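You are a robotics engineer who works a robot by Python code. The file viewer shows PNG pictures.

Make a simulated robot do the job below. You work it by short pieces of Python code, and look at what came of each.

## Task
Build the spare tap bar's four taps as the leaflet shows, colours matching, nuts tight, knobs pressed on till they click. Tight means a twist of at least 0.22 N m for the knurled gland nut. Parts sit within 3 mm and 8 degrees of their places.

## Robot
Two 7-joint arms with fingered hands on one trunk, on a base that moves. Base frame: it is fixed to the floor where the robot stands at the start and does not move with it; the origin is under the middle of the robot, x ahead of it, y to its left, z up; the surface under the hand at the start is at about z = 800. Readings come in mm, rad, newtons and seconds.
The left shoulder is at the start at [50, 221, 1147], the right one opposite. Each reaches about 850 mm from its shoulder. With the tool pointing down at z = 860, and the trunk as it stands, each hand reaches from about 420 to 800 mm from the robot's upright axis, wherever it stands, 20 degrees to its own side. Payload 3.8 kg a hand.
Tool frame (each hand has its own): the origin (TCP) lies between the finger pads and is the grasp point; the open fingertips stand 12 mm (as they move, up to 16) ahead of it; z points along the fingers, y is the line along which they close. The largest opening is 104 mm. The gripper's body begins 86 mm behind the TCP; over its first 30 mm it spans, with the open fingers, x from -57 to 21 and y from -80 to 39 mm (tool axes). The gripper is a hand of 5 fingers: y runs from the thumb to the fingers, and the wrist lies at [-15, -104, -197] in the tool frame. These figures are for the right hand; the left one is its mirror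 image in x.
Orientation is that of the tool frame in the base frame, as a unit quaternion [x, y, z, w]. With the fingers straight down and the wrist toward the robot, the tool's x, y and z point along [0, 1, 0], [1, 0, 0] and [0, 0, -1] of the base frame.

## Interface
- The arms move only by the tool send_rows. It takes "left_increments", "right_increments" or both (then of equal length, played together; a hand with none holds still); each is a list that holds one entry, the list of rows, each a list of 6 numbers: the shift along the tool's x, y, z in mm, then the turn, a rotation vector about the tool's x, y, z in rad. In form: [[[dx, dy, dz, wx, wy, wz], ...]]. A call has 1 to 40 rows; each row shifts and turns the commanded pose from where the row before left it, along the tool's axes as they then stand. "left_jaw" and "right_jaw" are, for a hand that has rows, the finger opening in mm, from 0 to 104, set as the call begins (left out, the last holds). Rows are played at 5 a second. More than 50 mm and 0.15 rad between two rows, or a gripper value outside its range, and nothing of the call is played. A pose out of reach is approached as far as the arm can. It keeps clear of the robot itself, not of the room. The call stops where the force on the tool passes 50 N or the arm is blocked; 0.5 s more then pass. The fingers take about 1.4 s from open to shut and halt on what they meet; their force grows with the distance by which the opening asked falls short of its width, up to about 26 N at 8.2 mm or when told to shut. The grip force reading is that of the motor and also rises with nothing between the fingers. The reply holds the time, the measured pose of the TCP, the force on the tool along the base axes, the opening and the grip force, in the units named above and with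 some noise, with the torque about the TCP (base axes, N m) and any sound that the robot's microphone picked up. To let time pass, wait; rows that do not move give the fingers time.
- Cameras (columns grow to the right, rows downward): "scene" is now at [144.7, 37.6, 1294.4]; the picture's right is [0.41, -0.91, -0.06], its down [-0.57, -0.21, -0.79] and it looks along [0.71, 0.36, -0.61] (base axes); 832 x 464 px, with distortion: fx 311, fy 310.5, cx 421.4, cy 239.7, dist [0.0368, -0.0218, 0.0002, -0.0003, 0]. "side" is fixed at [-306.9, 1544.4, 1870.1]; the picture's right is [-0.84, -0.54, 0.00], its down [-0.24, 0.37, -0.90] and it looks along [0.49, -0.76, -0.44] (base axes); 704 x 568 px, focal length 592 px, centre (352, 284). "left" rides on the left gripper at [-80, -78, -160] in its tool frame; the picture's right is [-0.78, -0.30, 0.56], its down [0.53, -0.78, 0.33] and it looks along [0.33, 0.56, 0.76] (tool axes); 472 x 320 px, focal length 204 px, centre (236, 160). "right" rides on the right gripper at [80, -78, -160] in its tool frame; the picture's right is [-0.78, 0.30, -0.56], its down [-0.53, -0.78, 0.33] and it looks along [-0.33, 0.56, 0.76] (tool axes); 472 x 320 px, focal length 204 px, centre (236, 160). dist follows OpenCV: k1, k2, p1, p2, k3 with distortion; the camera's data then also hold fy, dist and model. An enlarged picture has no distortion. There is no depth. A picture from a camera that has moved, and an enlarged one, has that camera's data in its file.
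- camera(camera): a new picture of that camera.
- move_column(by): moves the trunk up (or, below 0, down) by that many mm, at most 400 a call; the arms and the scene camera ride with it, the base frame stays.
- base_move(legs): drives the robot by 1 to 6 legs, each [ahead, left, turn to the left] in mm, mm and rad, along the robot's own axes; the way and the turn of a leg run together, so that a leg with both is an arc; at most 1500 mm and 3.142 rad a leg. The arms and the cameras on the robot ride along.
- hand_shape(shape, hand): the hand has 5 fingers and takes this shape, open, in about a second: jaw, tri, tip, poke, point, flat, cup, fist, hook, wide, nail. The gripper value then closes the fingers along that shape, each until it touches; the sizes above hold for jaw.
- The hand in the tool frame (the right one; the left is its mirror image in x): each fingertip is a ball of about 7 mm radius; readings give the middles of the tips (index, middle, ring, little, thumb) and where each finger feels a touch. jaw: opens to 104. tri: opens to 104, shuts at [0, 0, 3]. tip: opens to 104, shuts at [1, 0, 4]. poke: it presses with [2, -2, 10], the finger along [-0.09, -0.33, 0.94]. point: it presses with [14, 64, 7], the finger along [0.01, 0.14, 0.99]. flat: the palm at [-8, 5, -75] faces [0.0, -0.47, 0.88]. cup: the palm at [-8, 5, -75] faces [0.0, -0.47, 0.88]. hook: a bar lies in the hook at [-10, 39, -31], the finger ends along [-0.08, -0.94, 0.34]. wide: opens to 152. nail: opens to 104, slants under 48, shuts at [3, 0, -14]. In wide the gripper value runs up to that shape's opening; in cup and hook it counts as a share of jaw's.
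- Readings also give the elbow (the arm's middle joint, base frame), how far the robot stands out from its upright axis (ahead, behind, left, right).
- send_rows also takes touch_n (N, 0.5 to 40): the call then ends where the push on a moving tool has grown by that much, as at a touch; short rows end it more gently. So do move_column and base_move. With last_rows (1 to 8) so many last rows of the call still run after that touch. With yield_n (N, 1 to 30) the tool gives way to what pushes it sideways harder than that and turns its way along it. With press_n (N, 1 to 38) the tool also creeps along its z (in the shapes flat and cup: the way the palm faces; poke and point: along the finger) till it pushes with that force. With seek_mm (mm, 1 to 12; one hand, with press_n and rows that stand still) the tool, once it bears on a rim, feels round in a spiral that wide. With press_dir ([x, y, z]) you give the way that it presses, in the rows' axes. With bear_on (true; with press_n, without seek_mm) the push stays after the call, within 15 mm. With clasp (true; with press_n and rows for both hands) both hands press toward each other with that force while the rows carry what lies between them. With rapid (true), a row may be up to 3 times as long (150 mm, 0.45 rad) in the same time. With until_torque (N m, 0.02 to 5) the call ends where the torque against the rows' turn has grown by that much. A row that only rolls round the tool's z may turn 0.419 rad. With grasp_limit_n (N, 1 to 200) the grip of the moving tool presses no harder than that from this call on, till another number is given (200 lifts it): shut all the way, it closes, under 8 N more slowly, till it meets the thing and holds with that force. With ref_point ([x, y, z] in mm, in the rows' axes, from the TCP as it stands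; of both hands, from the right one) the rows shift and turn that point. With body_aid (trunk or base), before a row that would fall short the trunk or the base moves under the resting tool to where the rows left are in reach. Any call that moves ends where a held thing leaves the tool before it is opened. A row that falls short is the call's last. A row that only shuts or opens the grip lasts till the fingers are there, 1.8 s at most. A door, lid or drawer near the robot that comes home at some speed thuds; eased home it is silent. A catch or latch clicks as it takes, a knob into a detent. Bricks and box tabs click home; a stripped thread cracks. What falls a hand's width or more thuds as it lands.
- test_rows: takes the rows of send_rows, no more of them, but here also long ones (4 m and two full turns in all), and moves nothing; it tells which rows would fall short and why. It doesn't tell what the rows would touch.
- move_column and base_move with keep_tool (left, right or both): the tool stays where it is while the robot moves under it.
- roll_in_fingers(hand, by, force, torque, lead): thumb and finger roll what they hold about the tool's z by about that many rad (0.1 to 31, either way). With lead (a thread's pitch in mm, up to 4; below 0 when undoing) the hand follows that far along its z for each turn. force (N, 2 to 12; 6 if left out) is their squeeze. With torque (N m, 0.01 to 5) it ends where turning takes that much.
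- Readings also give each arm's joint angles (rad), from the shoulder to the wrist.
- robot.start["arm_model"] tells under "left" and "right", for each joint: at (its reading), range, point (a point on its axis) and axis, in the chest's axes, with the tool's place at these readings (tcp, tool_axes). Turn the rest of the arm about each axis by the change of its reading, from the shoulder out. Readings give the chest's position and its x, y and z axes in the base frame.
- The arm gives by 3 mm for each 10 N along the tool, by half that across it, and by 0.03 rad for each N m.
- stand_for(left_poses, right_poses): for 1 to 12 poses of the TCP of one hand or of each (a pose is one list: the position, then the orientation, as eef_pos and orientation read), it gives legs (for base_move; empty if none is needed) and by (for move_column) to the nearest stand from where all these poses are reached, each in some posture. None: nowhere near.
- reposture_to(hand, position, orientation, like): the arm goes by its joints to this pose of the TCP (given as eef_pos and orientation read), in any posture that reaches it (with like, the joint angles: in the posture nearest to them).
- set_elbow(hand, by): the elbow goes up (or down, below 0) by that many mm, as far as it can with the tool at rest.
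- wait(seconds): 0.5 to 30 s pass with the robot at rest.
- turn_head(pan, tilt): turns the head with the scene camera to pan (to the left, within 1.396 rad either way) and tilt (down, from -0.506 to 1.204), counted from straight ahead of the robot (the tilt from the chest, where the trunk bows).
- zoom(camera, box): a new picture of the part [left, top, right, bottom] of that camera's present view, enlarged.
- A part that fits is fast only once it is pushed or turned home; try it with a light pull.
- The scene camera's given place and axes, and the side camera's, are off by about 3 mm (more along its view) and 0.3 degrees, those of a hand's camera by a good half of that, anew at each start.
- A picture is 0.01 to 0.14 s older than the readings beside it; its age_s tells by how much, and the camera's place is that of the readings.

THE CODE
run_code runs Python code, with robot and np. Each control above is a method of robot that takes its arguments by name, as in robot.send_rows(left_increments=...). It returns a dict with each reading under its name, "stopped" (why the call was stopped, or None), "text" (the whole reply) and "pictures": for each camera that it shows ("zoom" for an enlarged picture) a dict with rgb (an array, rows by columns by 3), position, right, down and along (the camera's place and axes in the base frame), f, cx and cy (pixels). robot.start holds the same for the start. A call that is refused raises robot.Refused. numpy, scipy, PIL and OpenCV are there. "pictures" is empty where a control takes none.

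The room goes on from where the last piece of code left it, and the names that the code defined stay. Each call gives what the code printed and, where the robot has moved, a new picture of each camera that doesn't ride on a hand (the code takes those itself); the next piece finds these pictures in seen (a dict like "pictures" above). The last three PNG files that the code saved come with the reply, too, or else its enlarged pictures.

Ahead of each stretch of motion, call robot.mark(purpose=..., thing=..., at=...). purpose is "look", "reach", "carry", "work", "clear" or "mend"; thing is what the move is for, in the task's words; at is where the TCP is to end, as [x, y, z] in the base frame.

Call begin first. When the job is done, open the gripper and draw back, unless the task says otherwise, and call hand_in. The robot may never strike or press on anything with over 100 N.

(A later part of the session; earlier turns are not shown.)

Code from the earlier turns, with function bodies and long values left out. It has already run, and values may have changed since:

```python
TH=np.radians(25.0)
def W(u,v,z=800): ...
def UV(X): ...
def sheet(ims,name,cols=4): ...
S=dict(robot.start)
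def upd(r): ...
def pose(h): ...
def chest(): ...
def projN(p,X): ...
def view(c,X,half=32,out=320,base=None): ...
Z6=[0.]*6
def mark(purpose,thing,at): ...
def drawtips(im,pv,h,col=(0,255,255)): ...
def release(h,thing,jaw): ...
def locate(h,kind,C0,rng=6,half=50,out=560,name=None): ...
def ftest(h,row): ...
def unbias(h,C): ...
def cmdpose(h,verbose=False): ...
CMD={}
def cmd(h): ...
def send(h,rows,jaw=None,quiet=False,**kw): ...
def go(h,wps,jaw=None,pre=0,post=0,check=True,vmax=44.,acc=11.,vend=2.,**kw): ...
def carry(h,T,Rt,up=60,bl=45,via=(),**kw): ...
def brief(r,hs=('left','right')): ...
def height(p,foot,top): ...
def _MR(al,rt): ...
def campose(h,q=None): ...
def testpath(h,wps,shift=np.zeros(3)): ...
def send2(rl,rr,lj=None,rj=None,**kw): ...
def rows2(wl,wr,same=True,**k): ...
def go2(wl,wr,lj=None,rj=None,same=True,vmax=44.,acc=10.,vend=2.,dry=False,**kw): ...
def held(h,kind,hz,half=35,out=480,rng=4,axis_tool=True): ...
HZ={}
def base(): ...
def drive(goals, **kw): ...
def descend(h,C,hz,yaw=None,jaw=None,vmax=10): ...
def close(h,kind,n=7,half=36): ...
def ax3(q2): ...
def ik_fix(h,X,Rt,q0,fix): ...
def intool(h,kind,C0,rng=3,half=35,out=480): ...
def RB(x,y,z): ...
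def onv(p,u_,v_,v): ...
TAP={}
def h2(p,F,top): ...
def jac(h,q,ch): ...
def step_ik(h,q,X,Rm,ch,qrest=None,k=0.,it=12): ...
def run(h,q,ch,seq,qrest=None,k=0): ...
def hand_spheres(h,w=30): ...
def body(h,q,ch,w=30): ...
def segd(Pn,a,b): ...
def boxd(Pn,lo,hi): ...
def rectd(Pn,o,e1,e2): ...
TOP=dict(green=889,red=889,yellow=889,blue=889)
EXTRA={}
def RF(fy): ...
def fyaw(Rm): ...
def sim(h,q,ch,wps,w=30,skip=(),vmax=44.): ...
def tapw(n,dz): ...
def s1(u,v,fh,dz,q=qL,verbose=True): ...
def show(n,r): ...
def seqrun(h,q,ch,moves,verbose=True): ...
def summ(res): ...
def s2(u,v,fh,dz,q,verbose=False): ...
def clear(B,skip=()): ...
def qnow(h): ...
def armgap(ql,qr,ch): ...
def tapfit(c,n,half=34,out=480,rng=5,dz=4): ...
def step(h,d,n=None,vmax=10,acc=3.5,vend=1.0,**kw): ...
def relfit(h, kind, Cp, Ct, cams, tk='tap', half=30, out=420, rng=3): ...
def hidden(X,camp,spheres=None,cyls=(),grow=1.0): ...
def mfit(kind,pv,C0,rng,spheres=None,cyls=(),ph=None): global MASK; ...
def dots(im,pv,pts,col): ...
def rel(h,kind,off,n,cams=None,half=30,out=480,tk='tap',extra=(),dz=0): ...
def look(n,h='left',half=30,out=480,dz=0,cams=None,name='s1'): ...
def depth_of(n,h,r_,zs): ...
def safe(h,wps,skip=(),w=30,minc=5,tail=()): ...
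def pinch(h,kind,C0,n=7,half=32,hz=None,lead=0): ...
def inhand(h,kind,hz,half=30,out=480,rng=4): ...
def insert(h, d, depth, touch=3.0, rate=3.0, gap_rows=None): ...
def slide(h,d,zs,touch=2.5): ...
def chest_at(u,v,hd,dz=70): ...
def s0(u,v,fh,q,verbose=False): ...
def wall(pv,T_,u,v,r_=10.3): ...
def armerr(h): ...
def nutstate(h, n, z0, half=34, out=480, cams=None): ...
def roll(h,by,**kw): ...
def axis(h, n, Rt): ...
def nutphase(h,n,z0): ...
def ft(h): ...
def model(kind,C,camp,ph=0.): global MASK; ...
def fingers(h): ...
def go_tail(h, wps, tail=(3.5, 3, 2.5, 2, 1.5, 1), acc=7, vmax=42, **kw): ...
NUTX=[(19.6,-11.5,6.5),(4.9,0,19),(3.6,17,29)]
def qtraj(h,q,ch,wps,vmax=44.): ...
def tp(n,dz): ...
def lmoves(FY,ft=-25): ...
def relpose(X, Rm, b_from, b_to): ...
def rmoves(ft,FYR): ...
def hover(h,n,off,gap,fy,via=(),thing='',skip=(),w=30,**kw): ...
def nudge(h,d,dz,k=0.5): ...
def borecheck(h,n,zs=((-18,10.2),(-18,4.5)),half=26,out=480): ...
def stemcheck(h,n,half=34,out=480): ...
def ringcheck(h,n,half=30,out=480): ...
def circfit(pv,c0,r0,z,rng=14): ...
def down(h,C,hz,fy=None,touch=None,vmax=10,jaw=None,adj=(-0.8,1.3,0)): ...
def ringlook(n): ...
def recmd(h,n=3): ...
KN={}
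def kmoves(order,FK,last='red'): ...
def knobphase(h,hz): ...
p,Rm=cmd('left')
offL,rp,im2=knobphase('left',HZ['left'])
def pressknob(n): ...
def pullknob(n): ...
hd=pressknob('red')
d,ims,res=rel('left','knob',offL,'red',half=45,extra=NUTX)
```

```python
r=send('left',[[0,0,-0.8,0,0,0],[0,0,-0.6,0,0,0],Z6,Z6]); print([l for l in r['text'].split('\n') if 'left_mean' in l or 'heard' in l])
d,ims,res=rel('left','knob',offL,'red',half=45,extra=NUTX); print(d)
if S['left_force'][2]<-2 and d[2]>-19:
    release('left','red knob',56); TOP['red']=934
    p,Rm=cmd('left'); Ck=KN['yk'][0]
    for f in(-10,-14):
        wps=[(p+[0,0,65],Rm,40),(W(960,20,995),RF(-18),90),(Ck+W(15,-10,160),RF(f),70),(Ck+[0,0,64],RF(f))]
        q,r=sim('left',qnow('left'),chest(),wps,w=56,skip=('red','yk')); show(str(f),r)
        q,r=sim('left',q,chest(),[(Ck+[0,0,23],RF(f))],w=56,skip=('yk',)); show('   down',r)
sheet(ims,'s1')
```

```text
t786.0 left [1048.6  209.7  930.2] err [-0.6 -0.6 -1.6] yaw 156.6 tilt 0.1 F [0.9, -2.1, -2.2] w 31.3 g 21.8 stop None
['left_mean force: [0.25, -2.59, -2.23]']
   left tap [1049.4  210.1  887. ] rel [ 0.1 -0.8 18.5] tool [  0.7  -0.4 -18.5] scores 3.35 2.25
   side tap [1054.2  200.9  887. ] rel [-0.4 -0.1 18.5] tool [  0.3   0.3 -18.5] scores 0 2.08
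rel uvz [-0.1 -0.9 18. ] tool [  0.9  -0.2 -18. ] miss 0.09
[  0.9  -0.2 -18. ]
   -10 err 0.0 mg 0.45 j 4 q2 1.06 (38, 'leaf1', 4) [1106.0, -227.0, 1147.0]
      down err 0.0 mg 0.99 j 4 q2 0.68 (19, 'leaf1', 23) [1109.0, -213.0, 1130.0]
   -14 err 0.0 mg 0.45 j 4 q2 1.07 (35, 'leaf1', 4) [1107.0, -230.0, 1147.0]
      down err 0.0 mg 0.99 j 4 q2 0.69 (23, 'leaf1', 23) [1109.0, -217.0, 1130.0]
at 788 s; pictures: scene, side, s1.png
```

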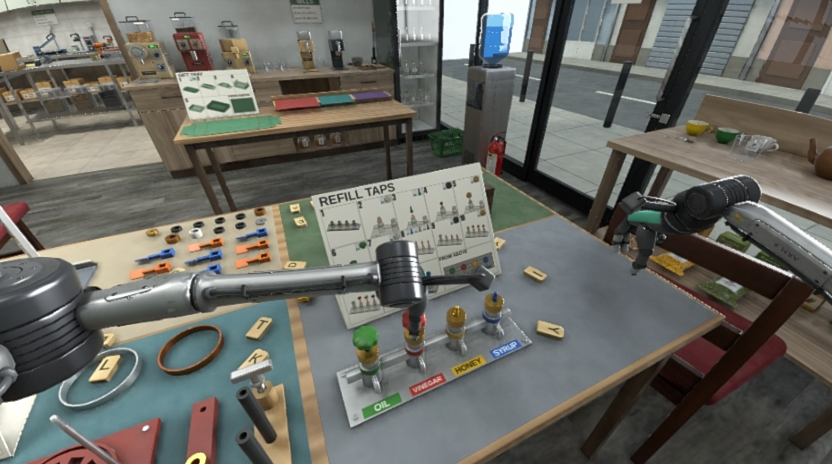

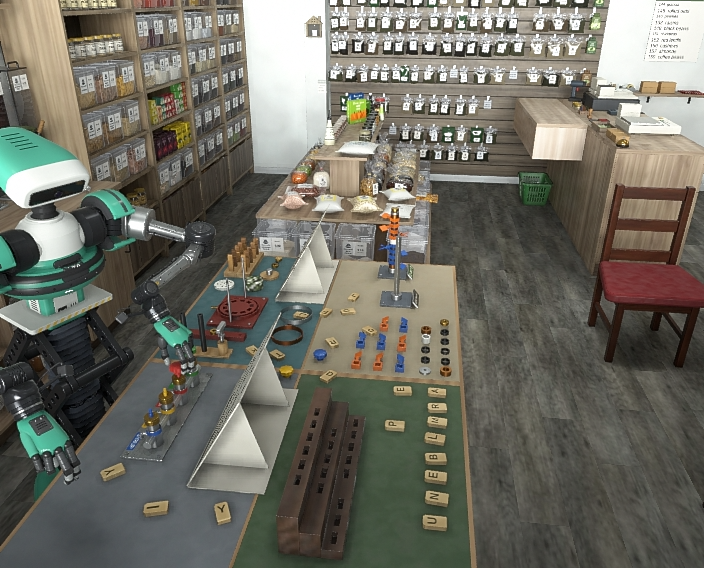

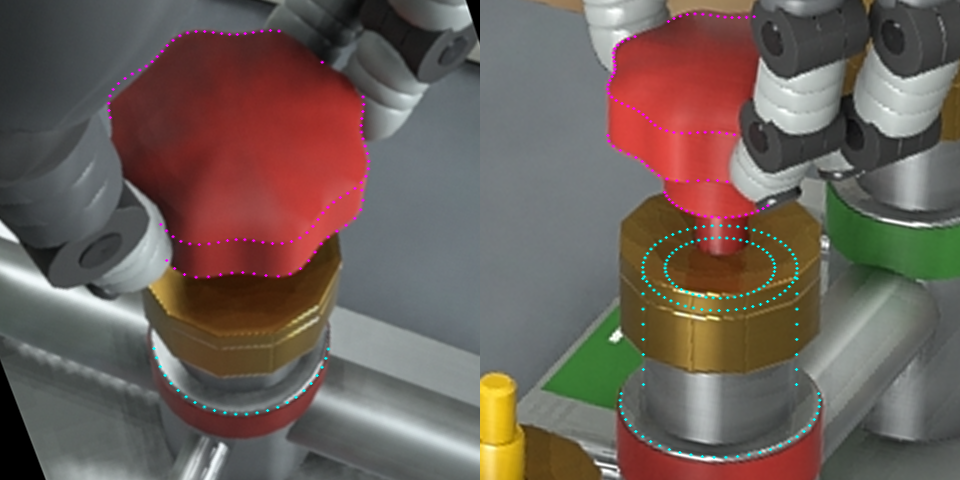

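```python
f=-11
wps=[(p+[0,0,65],Rm,40),(W(960,20,995),RF(-18),90),(Ck+W(15,-10,160),RF(f),70),(Ck+[0,0,64],RF(f))]
mark('reach','yellow knob',Ck+[0,0,23]); go('left',wps)
C,ph,im=locate('left','knob',Ck,rng=7); print(np.degrees(ph-TH)%45)
pc=robot.camera(camera='left')['pictures']['left']['position']
sheet([im,view('side',pc+W(-10,-5,-25),80,560)['rgb'],view('scene',pc+W(-10,0,-25),80,560)['rgb']],'s1')
```

```text
t791.1 left [781.2  31.3 866.2] err [0.4 0.6 2.2] yaw 168.6 tilt 0.2 F [0.3, -0.5, 0.5] w 56.4 g 0.1 stop None
seen knob [778.1  31.8 800. ] phase 12.3 score 2.35 vs guess [-2.8  1.1]
12.281302846703106
at 791 s; pictures: scene, side, s1.png
```

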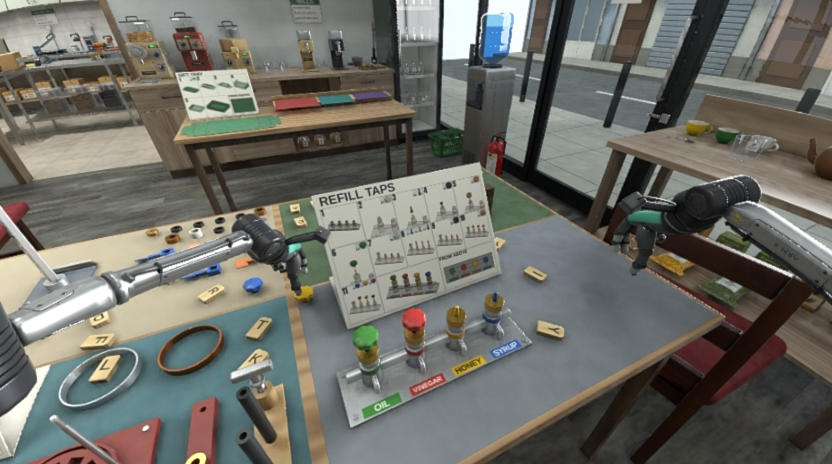

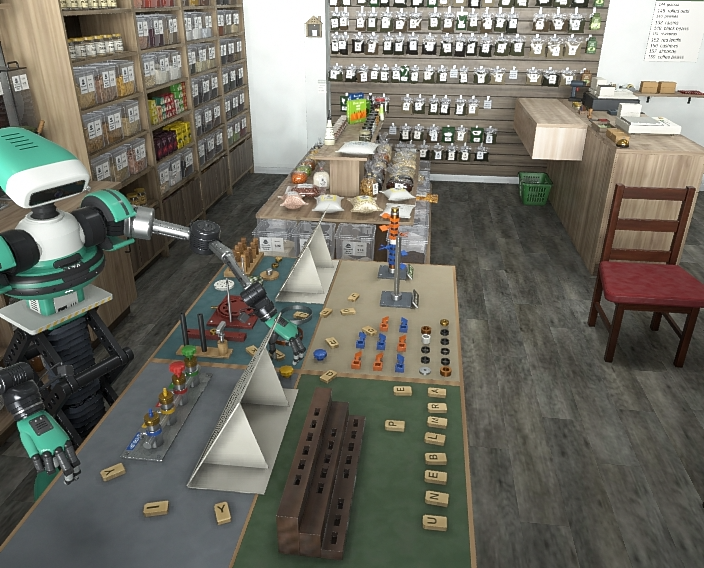

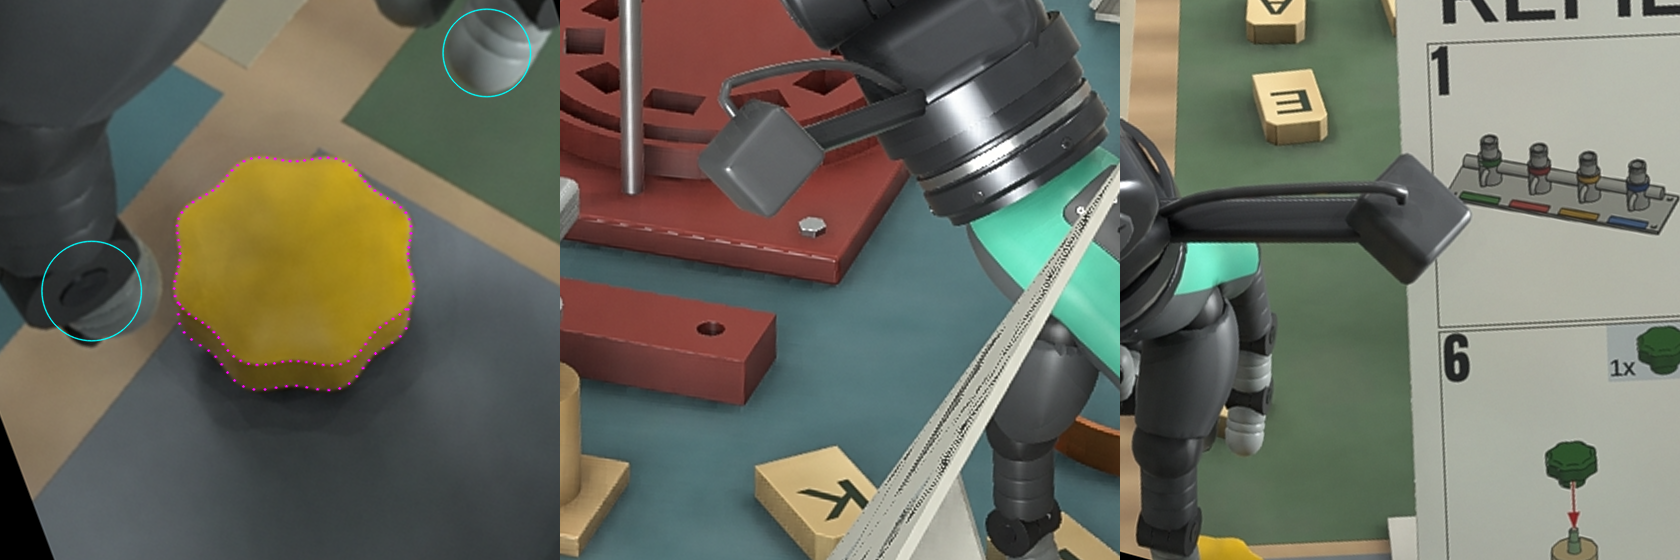

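```python
recmd('left',1)
r=down('left',C,22.6,fy=-10.5,adj=(-0.3,0.8,0),touch=4)
if not r['stopped']:
    offL,im0,im1=pinch('left','knob',C,n=12,hz=22.3,half=42)
    offL,rp,im2=knobphase('left',HZ['left'])
    sheet([im0,im2],'s1'); print(HZ)
```

```text
cmd change [0.3 0.1 0. ] mrad [ 0.  -0.  -0.1] spread [0. 0. 0.]
t793.2 left [778.7  31.7 823.2] err  yaw 169.7 tilt 0.2 F [0.4, 0.2, 0.7] w 56.4 g 0.1 stop None
before [-1.5 -0.6 22. ] score 2.14 corr [-1.4 -2.3] 0.3
t795.3 left [781.1  34.  822.2] err  yaw 169.6 tilt 0.2 F [0.4, -0.5, -0.5] w 36.7 g 11.7 stop None
held knob uvz [780.7  32.8 800.5] tool [ 1.   0.1 22.7] score 2.08 touch [[-6.9, 18.3, 3.5], [8.1, 17.5, 4.3], [-1.3, -22.2, 2.3]]
tips [-7.8, 22.8, 3.7] [0.3, -27.3, 2.4]
knob in hand [ 1.1  0.1 22.7] lobe phase vs hand 24.5 table 14.2 2.05
{'left': np.float64(22.701394746752612), 'right': np.float64(14.549821951832428)}
at 795 s; pictures: scene, side, s1.png
```

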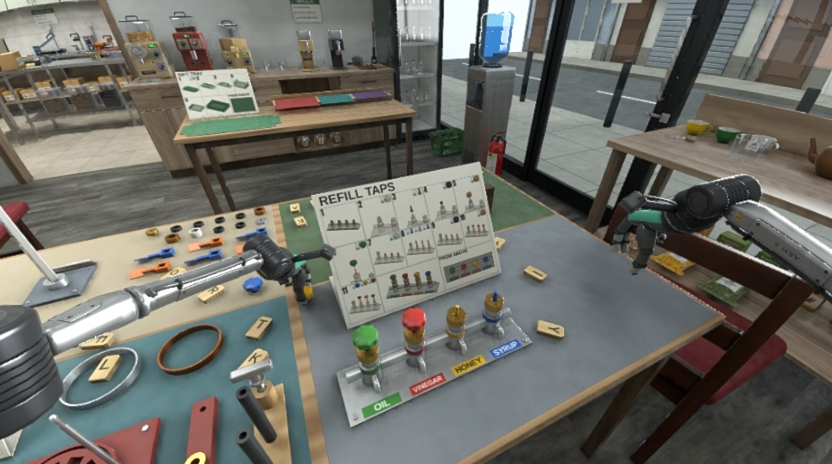

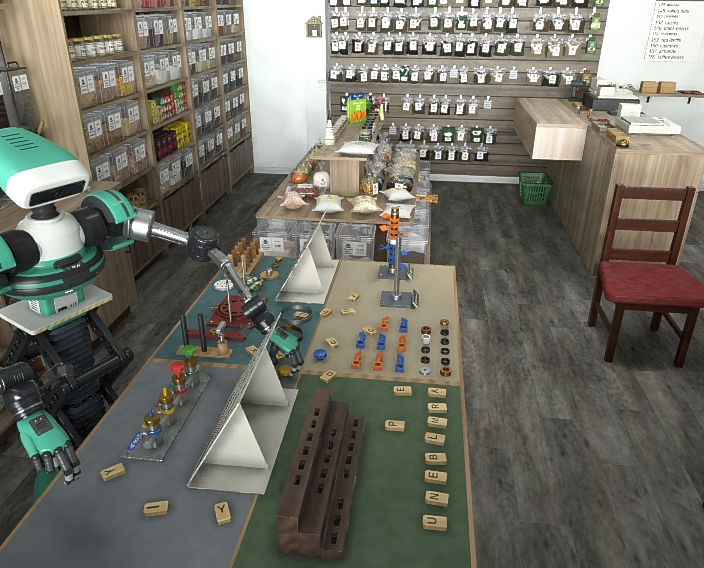

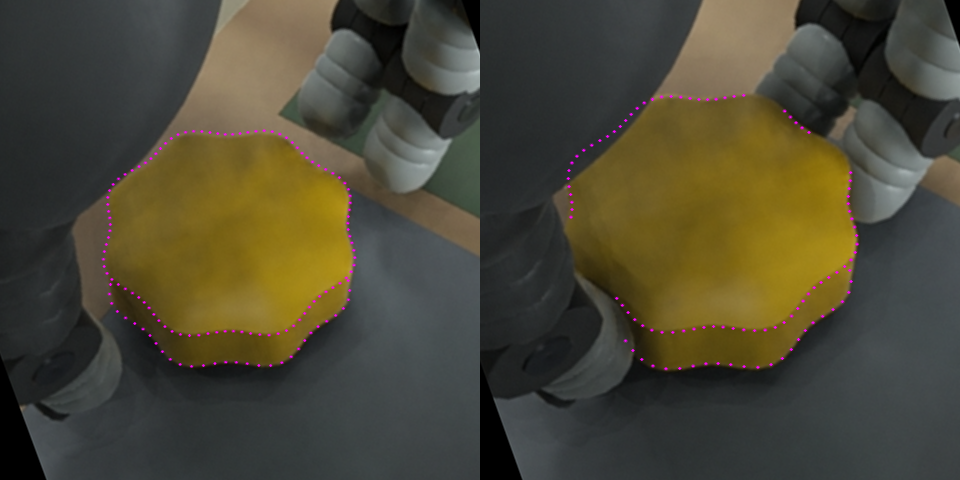

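```python
EXTRA.pop('yk'); p,Rm=cmd('left'); offL=np.array([0.9,0.1,HZ['left']]); TAP['yellow']=W(1047.6,300.0,887)
hover('left','yellow',offL,33,0.5-rp,via=[(p+W(10,-10,160),Rm,80),(W(985,35,1015),RF(-20),110),(tp('yellow',125),RF(0.5-rp),45)],thing='yellow knob',w=44)
offL,rp,im2=knobphase('left',HZ['left'])
d,ims,res=rel('left','knob',offL,'yellow',half=45,extra=NUTX); print(d,armerr('left')); sheet(ims,'s1')
```

```text
sim err 0.0 mg 0.44 j 4 q2 1.05 (28, 'leaf1', 23) [1110.0, -82.0, 1167.0]
t800.8 left [1047.9  299.4  941.2] err [-0.2 -1.4 -1.5] yaw 155.8 tilt 0.3 F [0.3, -0.4, 0.4] w 34.8 g 12.1 stop None
knob in hand [ 1.5  1.2 22.7] lobe phase vs hand 24.3 table 0.4 2.06
   left tap [1048.2  299.2  887. ] rel [-0.1 -0.3 31.8] tool [  0.2  -0.2 -31.8] scores 2.97 2.1
   side tap [1053.5  291.   887. ] rel [ 0.9 -0.9 31.8] tool [  0.4  -1.3 -31.8] scores 0 2.22
rel uvz [ 0.3 -0.1 32.5] tool [ -0.1  -0.5 -32.5] miss 0.13
[ -0.1  -0.5 -32.5] [ 0.8 -1.2  1.4]
at 801 s; pictures: scene, side, s1.png
```

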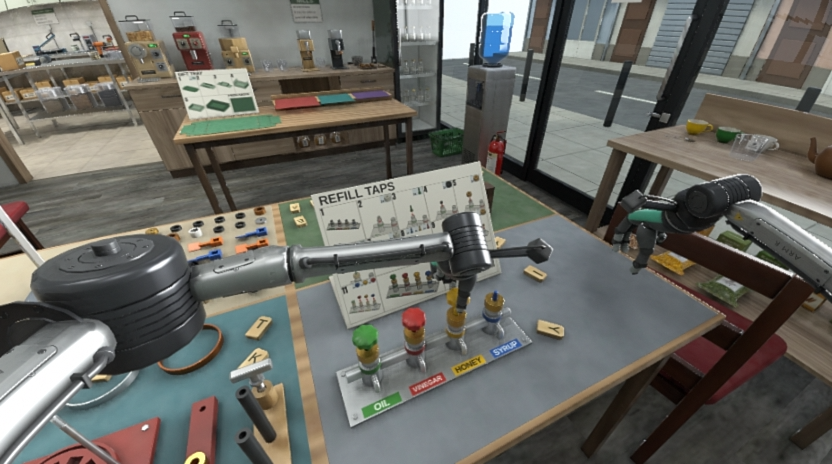

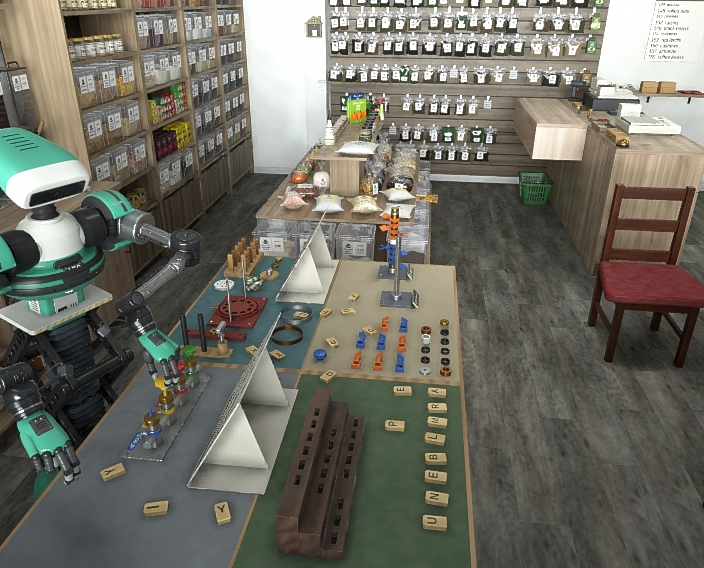

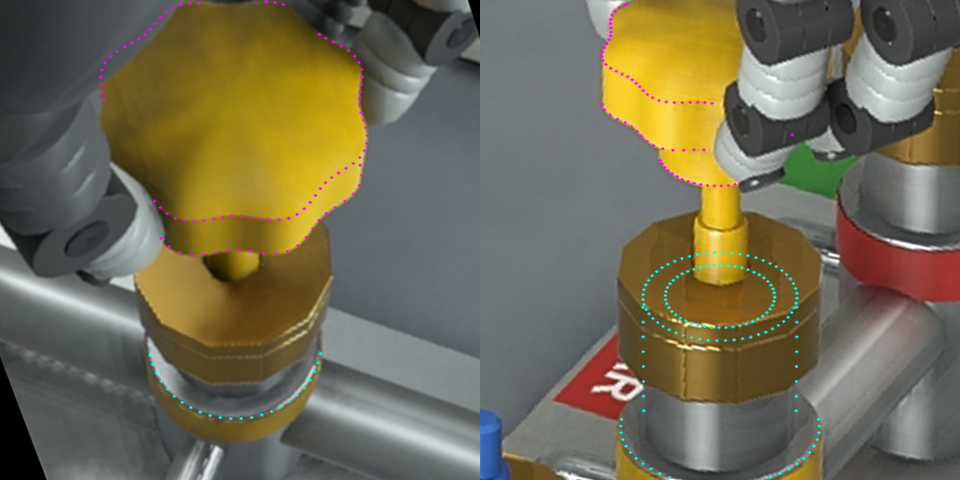

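```python
r=slide('left',np.array([-0.75,-0.1,-32.5]),[0.6,0.8,1,1.2,1.5,2,2.3,2.3,1.5,1.0],touch=4)
d,ims,res=rel('left','knob',offL,'yellow',half=45,extra=NUTX); print(d,armerr('left')); sheet(ims,'s1')
```

```text
t803.1 [1047.4  301.8  928.3] F [1.5, -0.7, -0.1] went down 12.9 of 14.2 gap was 32.5 |  []
   left tap [1047.6  300.5  887. ] rel [-1.1 -0.1 18.7] tool [  0.5   0.9 -18.7] scores 3.03 2.23
   side tap [1053.5  291.   887. ] rel [-0.  -0.8 18.7] tool [  0.7  -0.4 -18.7] scores 0 2.33
rel uvz [-0.6  0.1 19.5] tool [  0.1   0.5 -19.5] miss 0.12
[  0.1   0.5 -19.5] [-1.2  0.9 -0.3]
at 803 s; pictures: scene, side, s1.png
```

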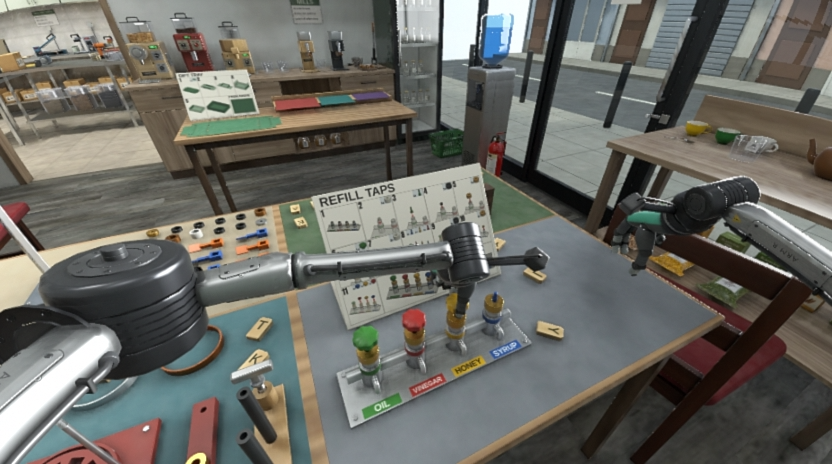

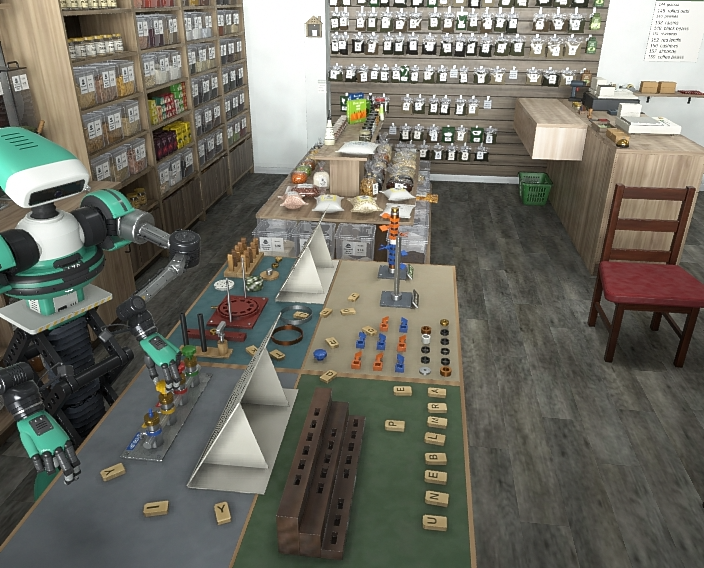

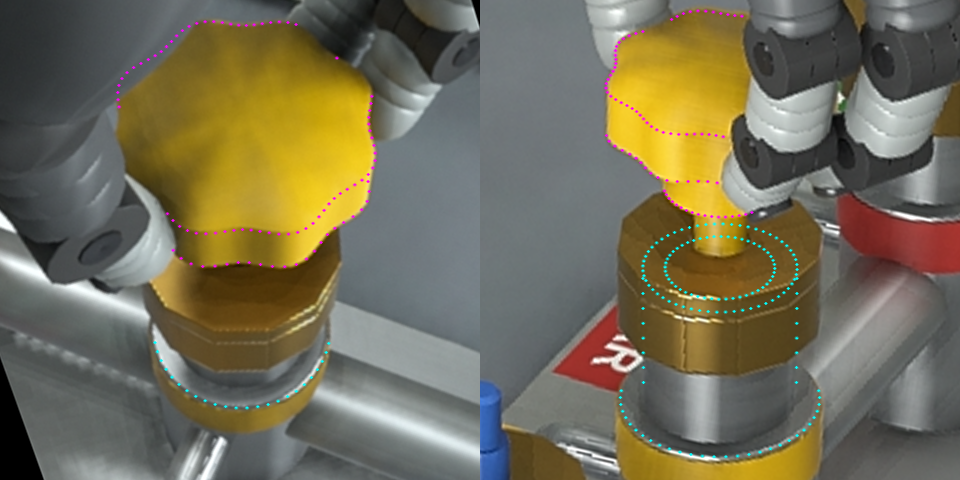

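```python
def pullknob(n):
    e=-armerr('left')[2]; tot=e+3.2; print('ease',round(e,1))
    mark('work',n+' knob',pose('left')[0]+[0,0,1.5])
    r=send('left',[[0,0,-tot*k,0,0,0] for k in (0.15,0.26,0.26,0.17,0.1,0.06)]+[Z6]*2); print([l for l in r['text'].split('\n') if 'left_mean' in l or 'heard' in l])
hd=pressknob('yellow'); print(hd)
if hd: pullknob('yellow')
d,ims,res=rel('left','knob',offL,'yellow',half=45,extra=NUTX); print(d,armerr('left')); sheet(ims,'s1')
```

```text
t805.3 left [1045.7  301.1  925.9] err  yaw 156.0 tilt 0.3 F [-0.8, -0.4, 13.0] w 31.9 g 22.4 stop None
    heard: snap
snap
ease 5.9
t807.0 left [1047.5  301.   928.4] err [-0.3  0.8 -0.7] yaw 156.0 tilt 0.3 F [-2.7, 0.3, -2.8] w 31.8 g 22.2 stop None
['left_mean force: [-2.0, 0.25, -2.45]']
   left tap [1047.6  299.6  887. ] rel [-0.5 -0.5 17.6] tool [  0.7   0.2 -17.6] scores 3.02 2.25
   side tap [1053.5  291.   887. ] rel [ 0.3 -0.6 17.6] tool [  0.4  -0.6 -17.6] scores 0 2.33
rel uvz [-0.1 -0.3 18.2] tool [  0.3  -0.1 -18.2] miss 0.26
[  0.3  -0.1 -18.2] [-0.3 -0.   1.3]
at 807 s; pictures: scene, side, s1.png
```

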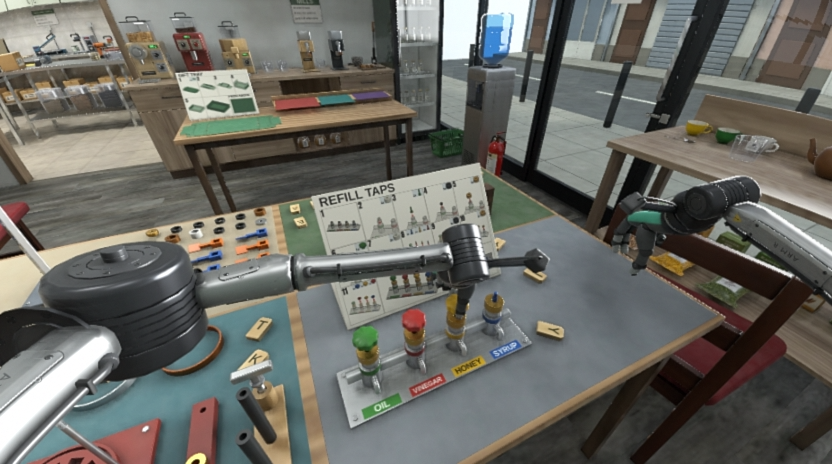

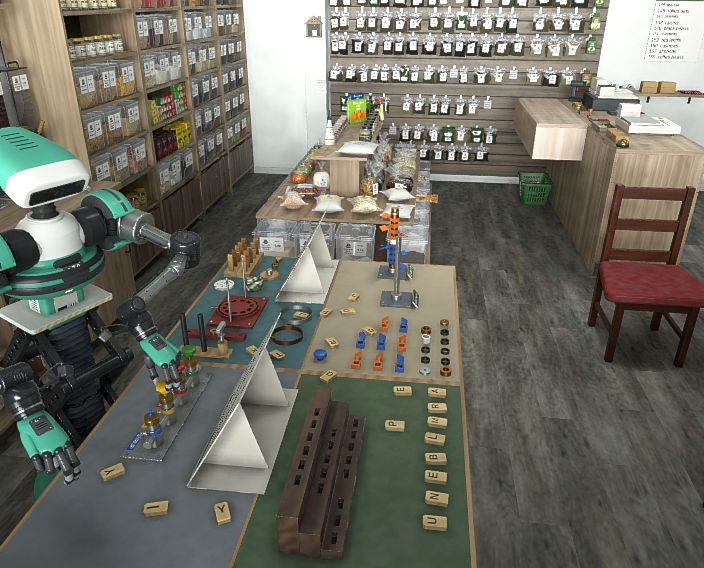

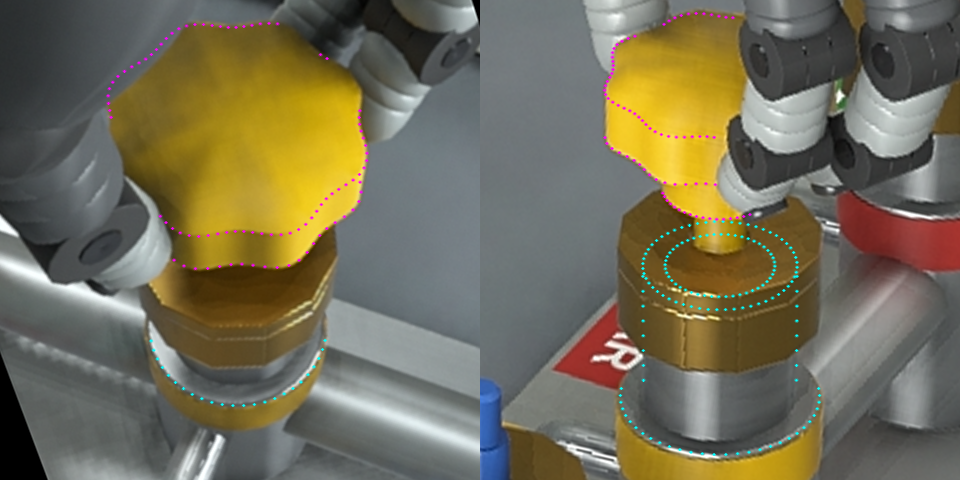

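```python
release('left','yellow knob',56); TOP['yellow']=934
p,Rm=cmd('left'); Ck=KN['bk'][0]; f=-19.3
wps=[(p+[0,0,68],Rm,40),(W(970,30,1000),RF(-21),110),(Ck+W(10,0,165),RF(f),60),(Ck+[0,0,100],RF(f))]
q=safe('left',wps,w=56,skip=('yellow','bk')); print(q)
mark('reach','blue knob',Ck+[0,0,23]); go('left',wps)
r=upd(robot.move_column(by=-35)); CMD.clear(); brief(r); print(S['chest position'],S['left_joint angles'])
C,ph,im=locate('left','knob',Ck,rng=7); print(np.degrees(ph-TH)%45); sheet([im],'s1')
q,r=sim('left',qnow('left'),chest(),[(C+[0,0,22],RF(f))],w=56,skip=('bk',)); show('down',r)
```

```text
sim err 0.0 mg 0.48 j 4 q2 1.12 (44, 'red', 5) [1100.0, -210.0, 1159.0]
[ 1.4  0.6 -1.4  0.6  1.5 -0.7  0. ]
t813.1 left [694.1 -80.  900.2] err [ 0.2 -1.1  0.2] yaw 160.8 tilt 0.2 F [-0.4, 0.7, 0.2] w 55.8 g 0.0 stop None
t814.2 left [693.4 -79.5 865.9] err  yaw 160.8 tilt 0.2 F [0.0, -0.2, 0.3] w 55.8 g 0.0 stop None
t814.2 right [1112.4  661.1  925.4] err  yaw 148.1 tilt 0.3 F [0.6, 0.6, -0.4] w 53.5 g 0.2 stop None
[1358.2, 648.7, 1184.1] [1.162, 0.613, -0.686, 0.71, 0.881, -0.941, -0.002]
seen knob [694.  -77.4 800. ] phase 3.3 score 2.22 vs guess [0.1 1.5]
3.3497120684440973
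   down err 0.0 mg 0.52 j 4 q2 0.6 (44, 'rod1', 33) [1106.0, -194.0, 1070.0]
at 814 s; pictures: scene, side, s1.png
```

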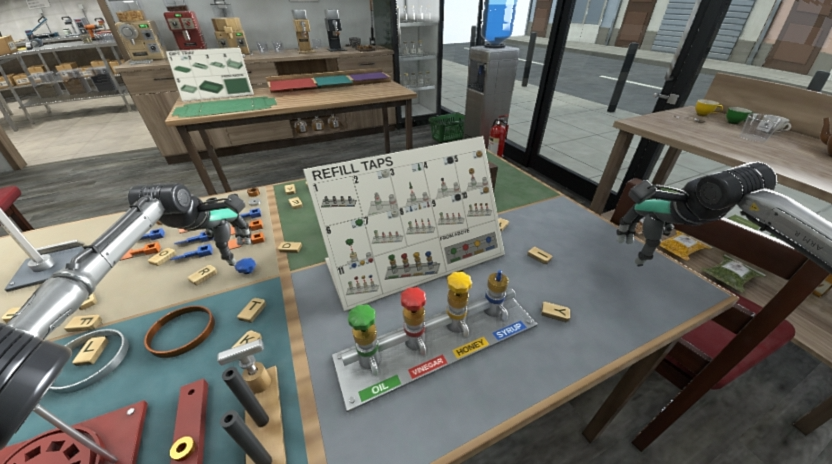

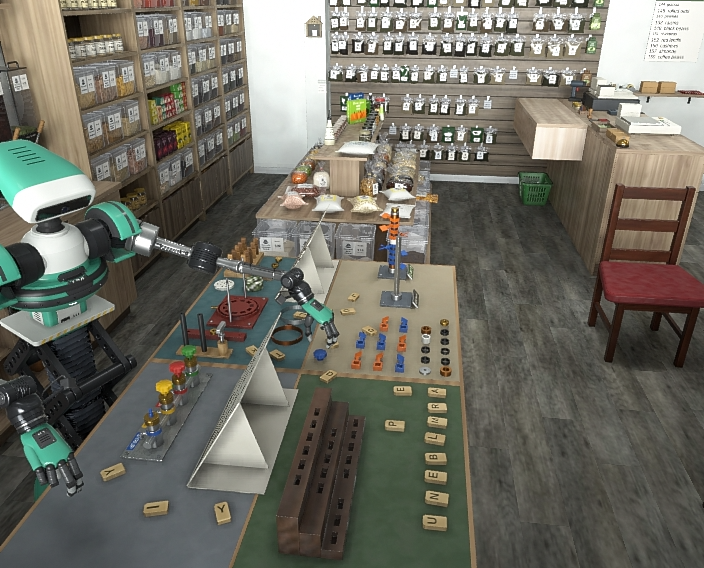

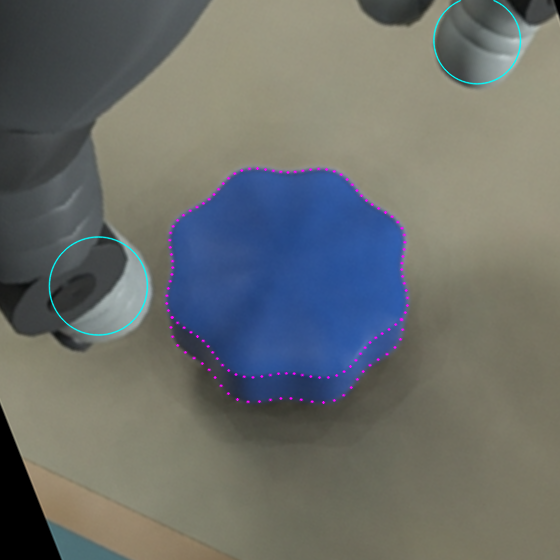

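```python
print(S['left_elbow'],UV(S['left_elbow']))
for via in([(C+W(5,0,185),RF(f),80),(W(985,35,1020),RF(-21),120)],[(C+W(0,0,210),RF(f),80),(W(900,0,1040),RF(-21),80),(W(1000,150,1030),RF(-22),80)]):
    wps=via+[(tp('blue',128),RF(-23.5),45),(tp('blue',41),RF(-23.5))]
    q2,r=sim('left',q,chest(),wps,w=44,skip=('bk','blue')); show('carry',r); print(q2,armgap(q2,qnow('right'),chest()))
    Q=qtraj('left',q,chest(),wps); print([ (np.round(UV(jac('left',x,chest())[3][3])).astype(int).tolist()) for x in Q[::2]])
```

```text
[1094.0, 274.4, 1076.6] [1107.5 -213.7 1076.6]
   carry err 0.0 mg 0.2 j 6 q2 0.95 (28, 'rod1', 33) [1168.0, 9.0, 1079.0]
[ 1.3 -0.2 -1.2  1.1  0.4 -1.5  1.1] 62.218417916340556
[[1106, -194, 1070], [1106, -208, 1073], [1103, -228, 1090], [1113, -266, 1093], [1132, -301, 1083], [1140, -312, 1079], [1127, -275, 1068], [1110, -199, 1062], [1109, -119, 1071], [1128, -43, 1091], [1161, 13, 1103], [1167, 10, 1082]]
   carry err 0.0 mg 0.21 j 6 q2 0.93 (32, 'rod1', 33) [1167.0, 9.0, 1080.0]
[ 1.3 -0.2 -1.2  1.1  0.4 -1.5  1.1] 62.21841404282823
[[1106, -194, 1070], [1106, -207, 1073], [1102, -222, 1092], [1102, -243, 1108], [1119, -284, 1097], [1131, -302, 1090], [1122, -278, 1081], [1108, -219, 1072], [1104, -147, 1074], [1116, -73, 1087], [1147, -2, 1109], [1164, 11, 1091], [1167, 9, 1080]]
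at 814 s; pictures: none, as the robot has not moved
```

```python
down('left',C,22.6,fy=-19.2,adj=(0,0.3,0))
offL,im0,im1=pinch('left','knob',C,n=12,hz=22.3,half=42)
offL,rp,im2=knobphase('left',HZ['left'])
sheet([im0,im2,view('side',W(1080,-230,1030),130,480)['rgb']],'s1'); print(HZ,UV(S['left_elbow']))
```

```text
t815.9 left [695.8 -75.7 822.2] err [ 0.2  2.2 -0.4] yaw 160.8 tilt 0.1 F [0.0, -0.2, -0.3] w 55.8 g 0.1 stop None
before [ 2.   3.1 22.3] score 2.16 corr [2.1 1.4] -0.1
t818.1 left [692.7 -78.5 822.1] err [-0.9  1.  -0.6] yaw 160.8 tilt 0.1 F [0.1, -0.4, -0.1] w 36.5 g 12.3 stop None
held knob uvz [692.5 -78.6 800.2] tool [-1.1  1.4 22.3] score 2.12 touch [[-6.9, 20.4, 3.2], [7.5, 18.6, 3.8], [0.8, -20.6, 3.2]]
tips [-8.9, 25.1, 3.1] [-0.6, -26.5, 2.8]
knob in hand [-1.1  1.4 22.3] lobe phase vs hand 23.4 table 4.3 1.99
{'left': np.float64(22.304235522264207), 'right': np.float64(14.549821951832428)} [1105.3 -192.5 1068.8]
at 818 s; pictures: scene, side, s1.png
```

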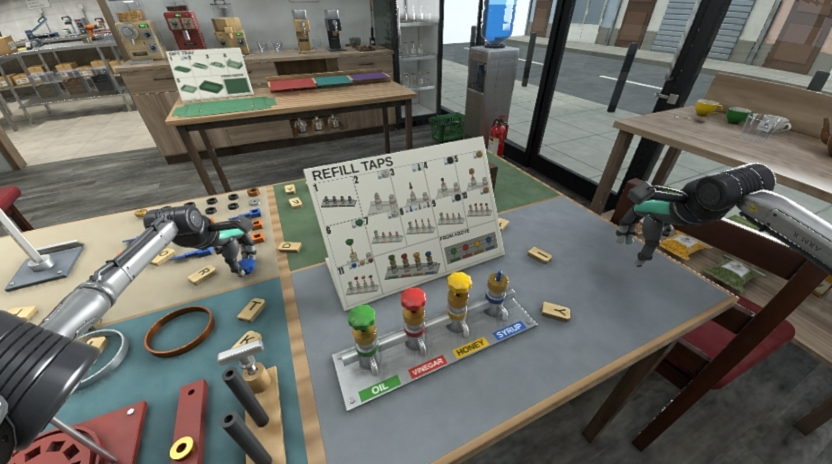

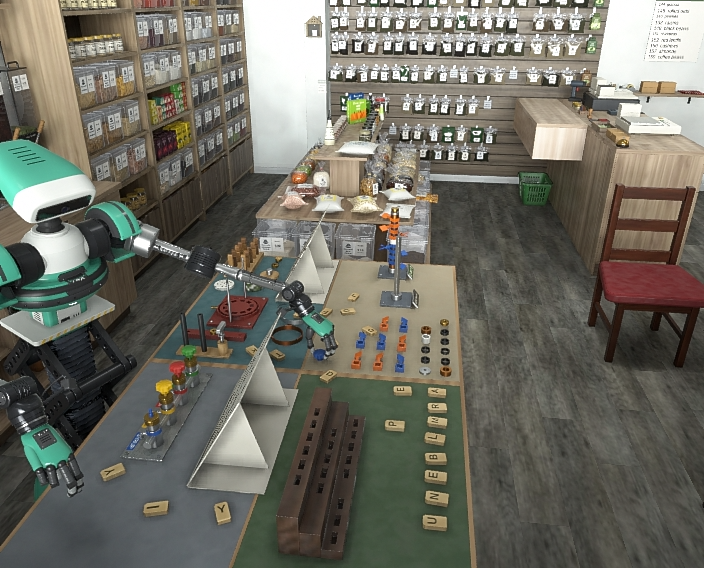

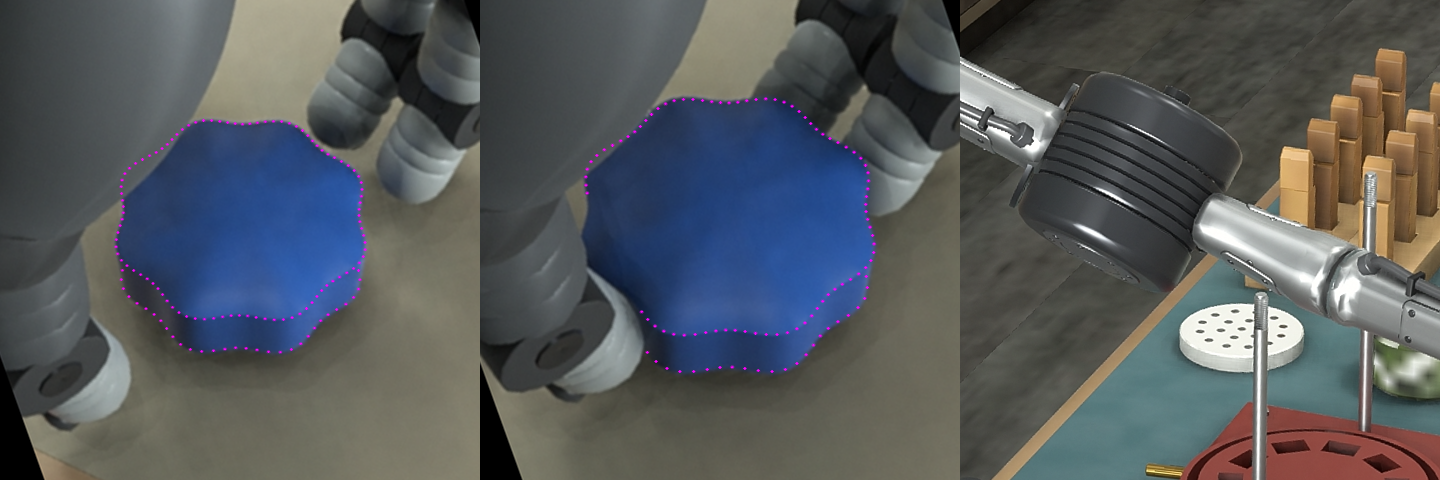

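```python
pv=view('side',W(1080,-230,1030),130,480); print(projN(pv,np.array([W(1060,-254,990)+W(3,-5,0),W(1062,-437,990)+W(3,-5,0)])))
qq=projN(pv,np.array([W(1063,-259,990)]))[0]
assert abs(qq[1]-293)<16 and abs(qq[0]-301)<16
EXTRA.pop('bk'); p,Rm=cmd('left'); offL=np.array([-0.9,1.4,HZ['left']]); TAP['blue']=W(1047.2,389.5,887)
hover('left','blue',offL,33.5,0.5-rp,via=[(p+[0,0,200],Rm,80),(W(900,0,1050),RF(-21),80),(W(1000,150,1040),RF(-22),80),(tp('blue',130),RF(0.5-rp),45)],thing='blue knob',w=44)
offL,rp,im2=knobphase('left',HZ['left'])
d,ims,res=rel('left','knob',offL,'blue',half=45,extra=NUTX); print(d,armerr('left')); sheet(ims,'s1')
```

```text
[[287.7 290.7]
 [396.4 170.4]]
   sim err 0.0 mg 0.19 j 6 q2 0.92 (34, 'rod1', 33) [1164.0, 10.0, 1086.0]
t825.0 left [1048.2  389.2  942.6] err [ 0.   1.1 -0.2] yaw 156.9 tilt 0.3 F [0.2, -0.5, -0.3] w 33.7 g 11.7 stop None
knob in hand [-1.1  1.5 22.3] lobe phase vs hand 22.7 table 44.6 2.06
   left tap [1046.8  390.3  887. ] rel [ 0.2  0.4 33. ] tool [ -0.6  -0.1 -33. ] scores 3.09 2.09
   side tap [1052.9  381.3  887. ] rel [ 0.2  1.  33. ] tool [ -1.1   0.1 -32.9] scores 0 1.84
rel uvz [ 0.3  0.5 32.8] tool [ -0.7  -0.1 -32.8] miss 0.22
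[ -0.7  -0.1 -32.8] [-0.8  0.4  0.4]
at 825 s; pictures: scene, side, s1.png
```

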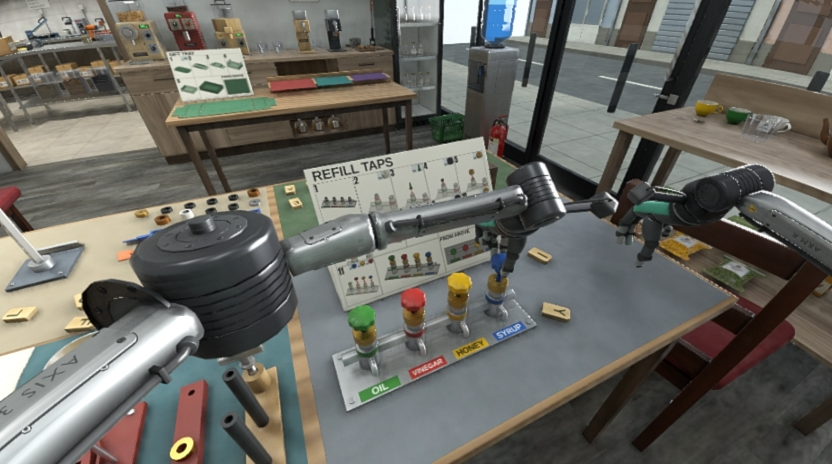

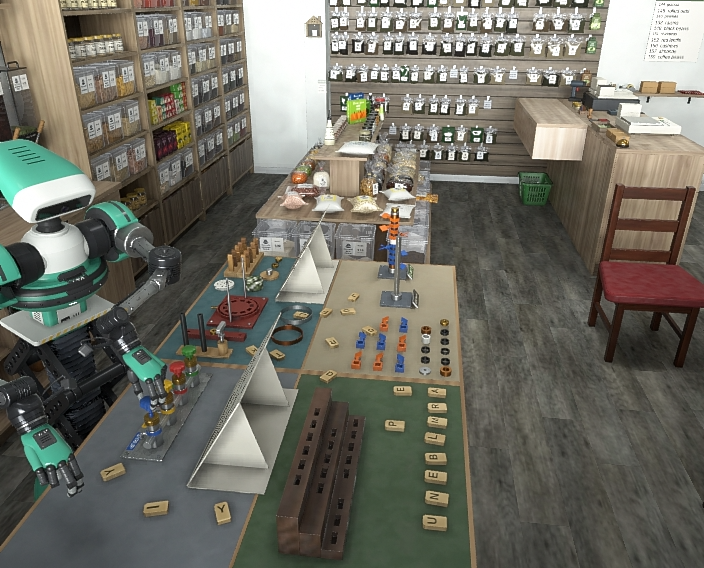

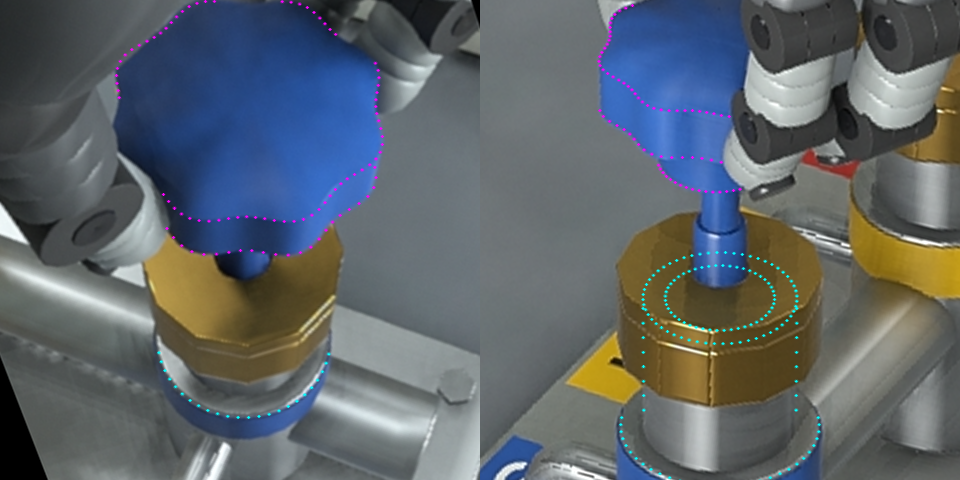

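```python
r=slide('left',np.array([-0.8,-0.1,-32.8]),[0.6,0.8,1,1.2,1.5,2,2.4,2.4,1.6,1.0],touch=4)
d,ims,res=rel('left','knob',offL,'blue',half=45,extra=NUTX); print(d,armerr('left')); sheet(ims,'s1')
```

```text
t827.3 [1046.1  388.   929. ] F [0.3, -0.4, -0.4] went down 13.6 of 14.5 gap was 32.8 |  []
   left tap [1047.7  390.   887. ] rel [-0.2 -0.2 19.6] tool [  0.2   0.1 -19.6] scores 3.15 2.12
   side tap [1052.9  381.3  887. ] rel [ 0.4 -0.2 19.6] tool [ -0.   -0.5 -19.6] scores 0 1.89
rel uvz [ 0.1 -0.  20. ] tool [ -0.1  -0.1 -20. ] miss 0.23
[ -0.1  -0.1 -20. ] [-0.1  0.4 -1. ]
at 827 s; pictures: scene, side, s1.png
```

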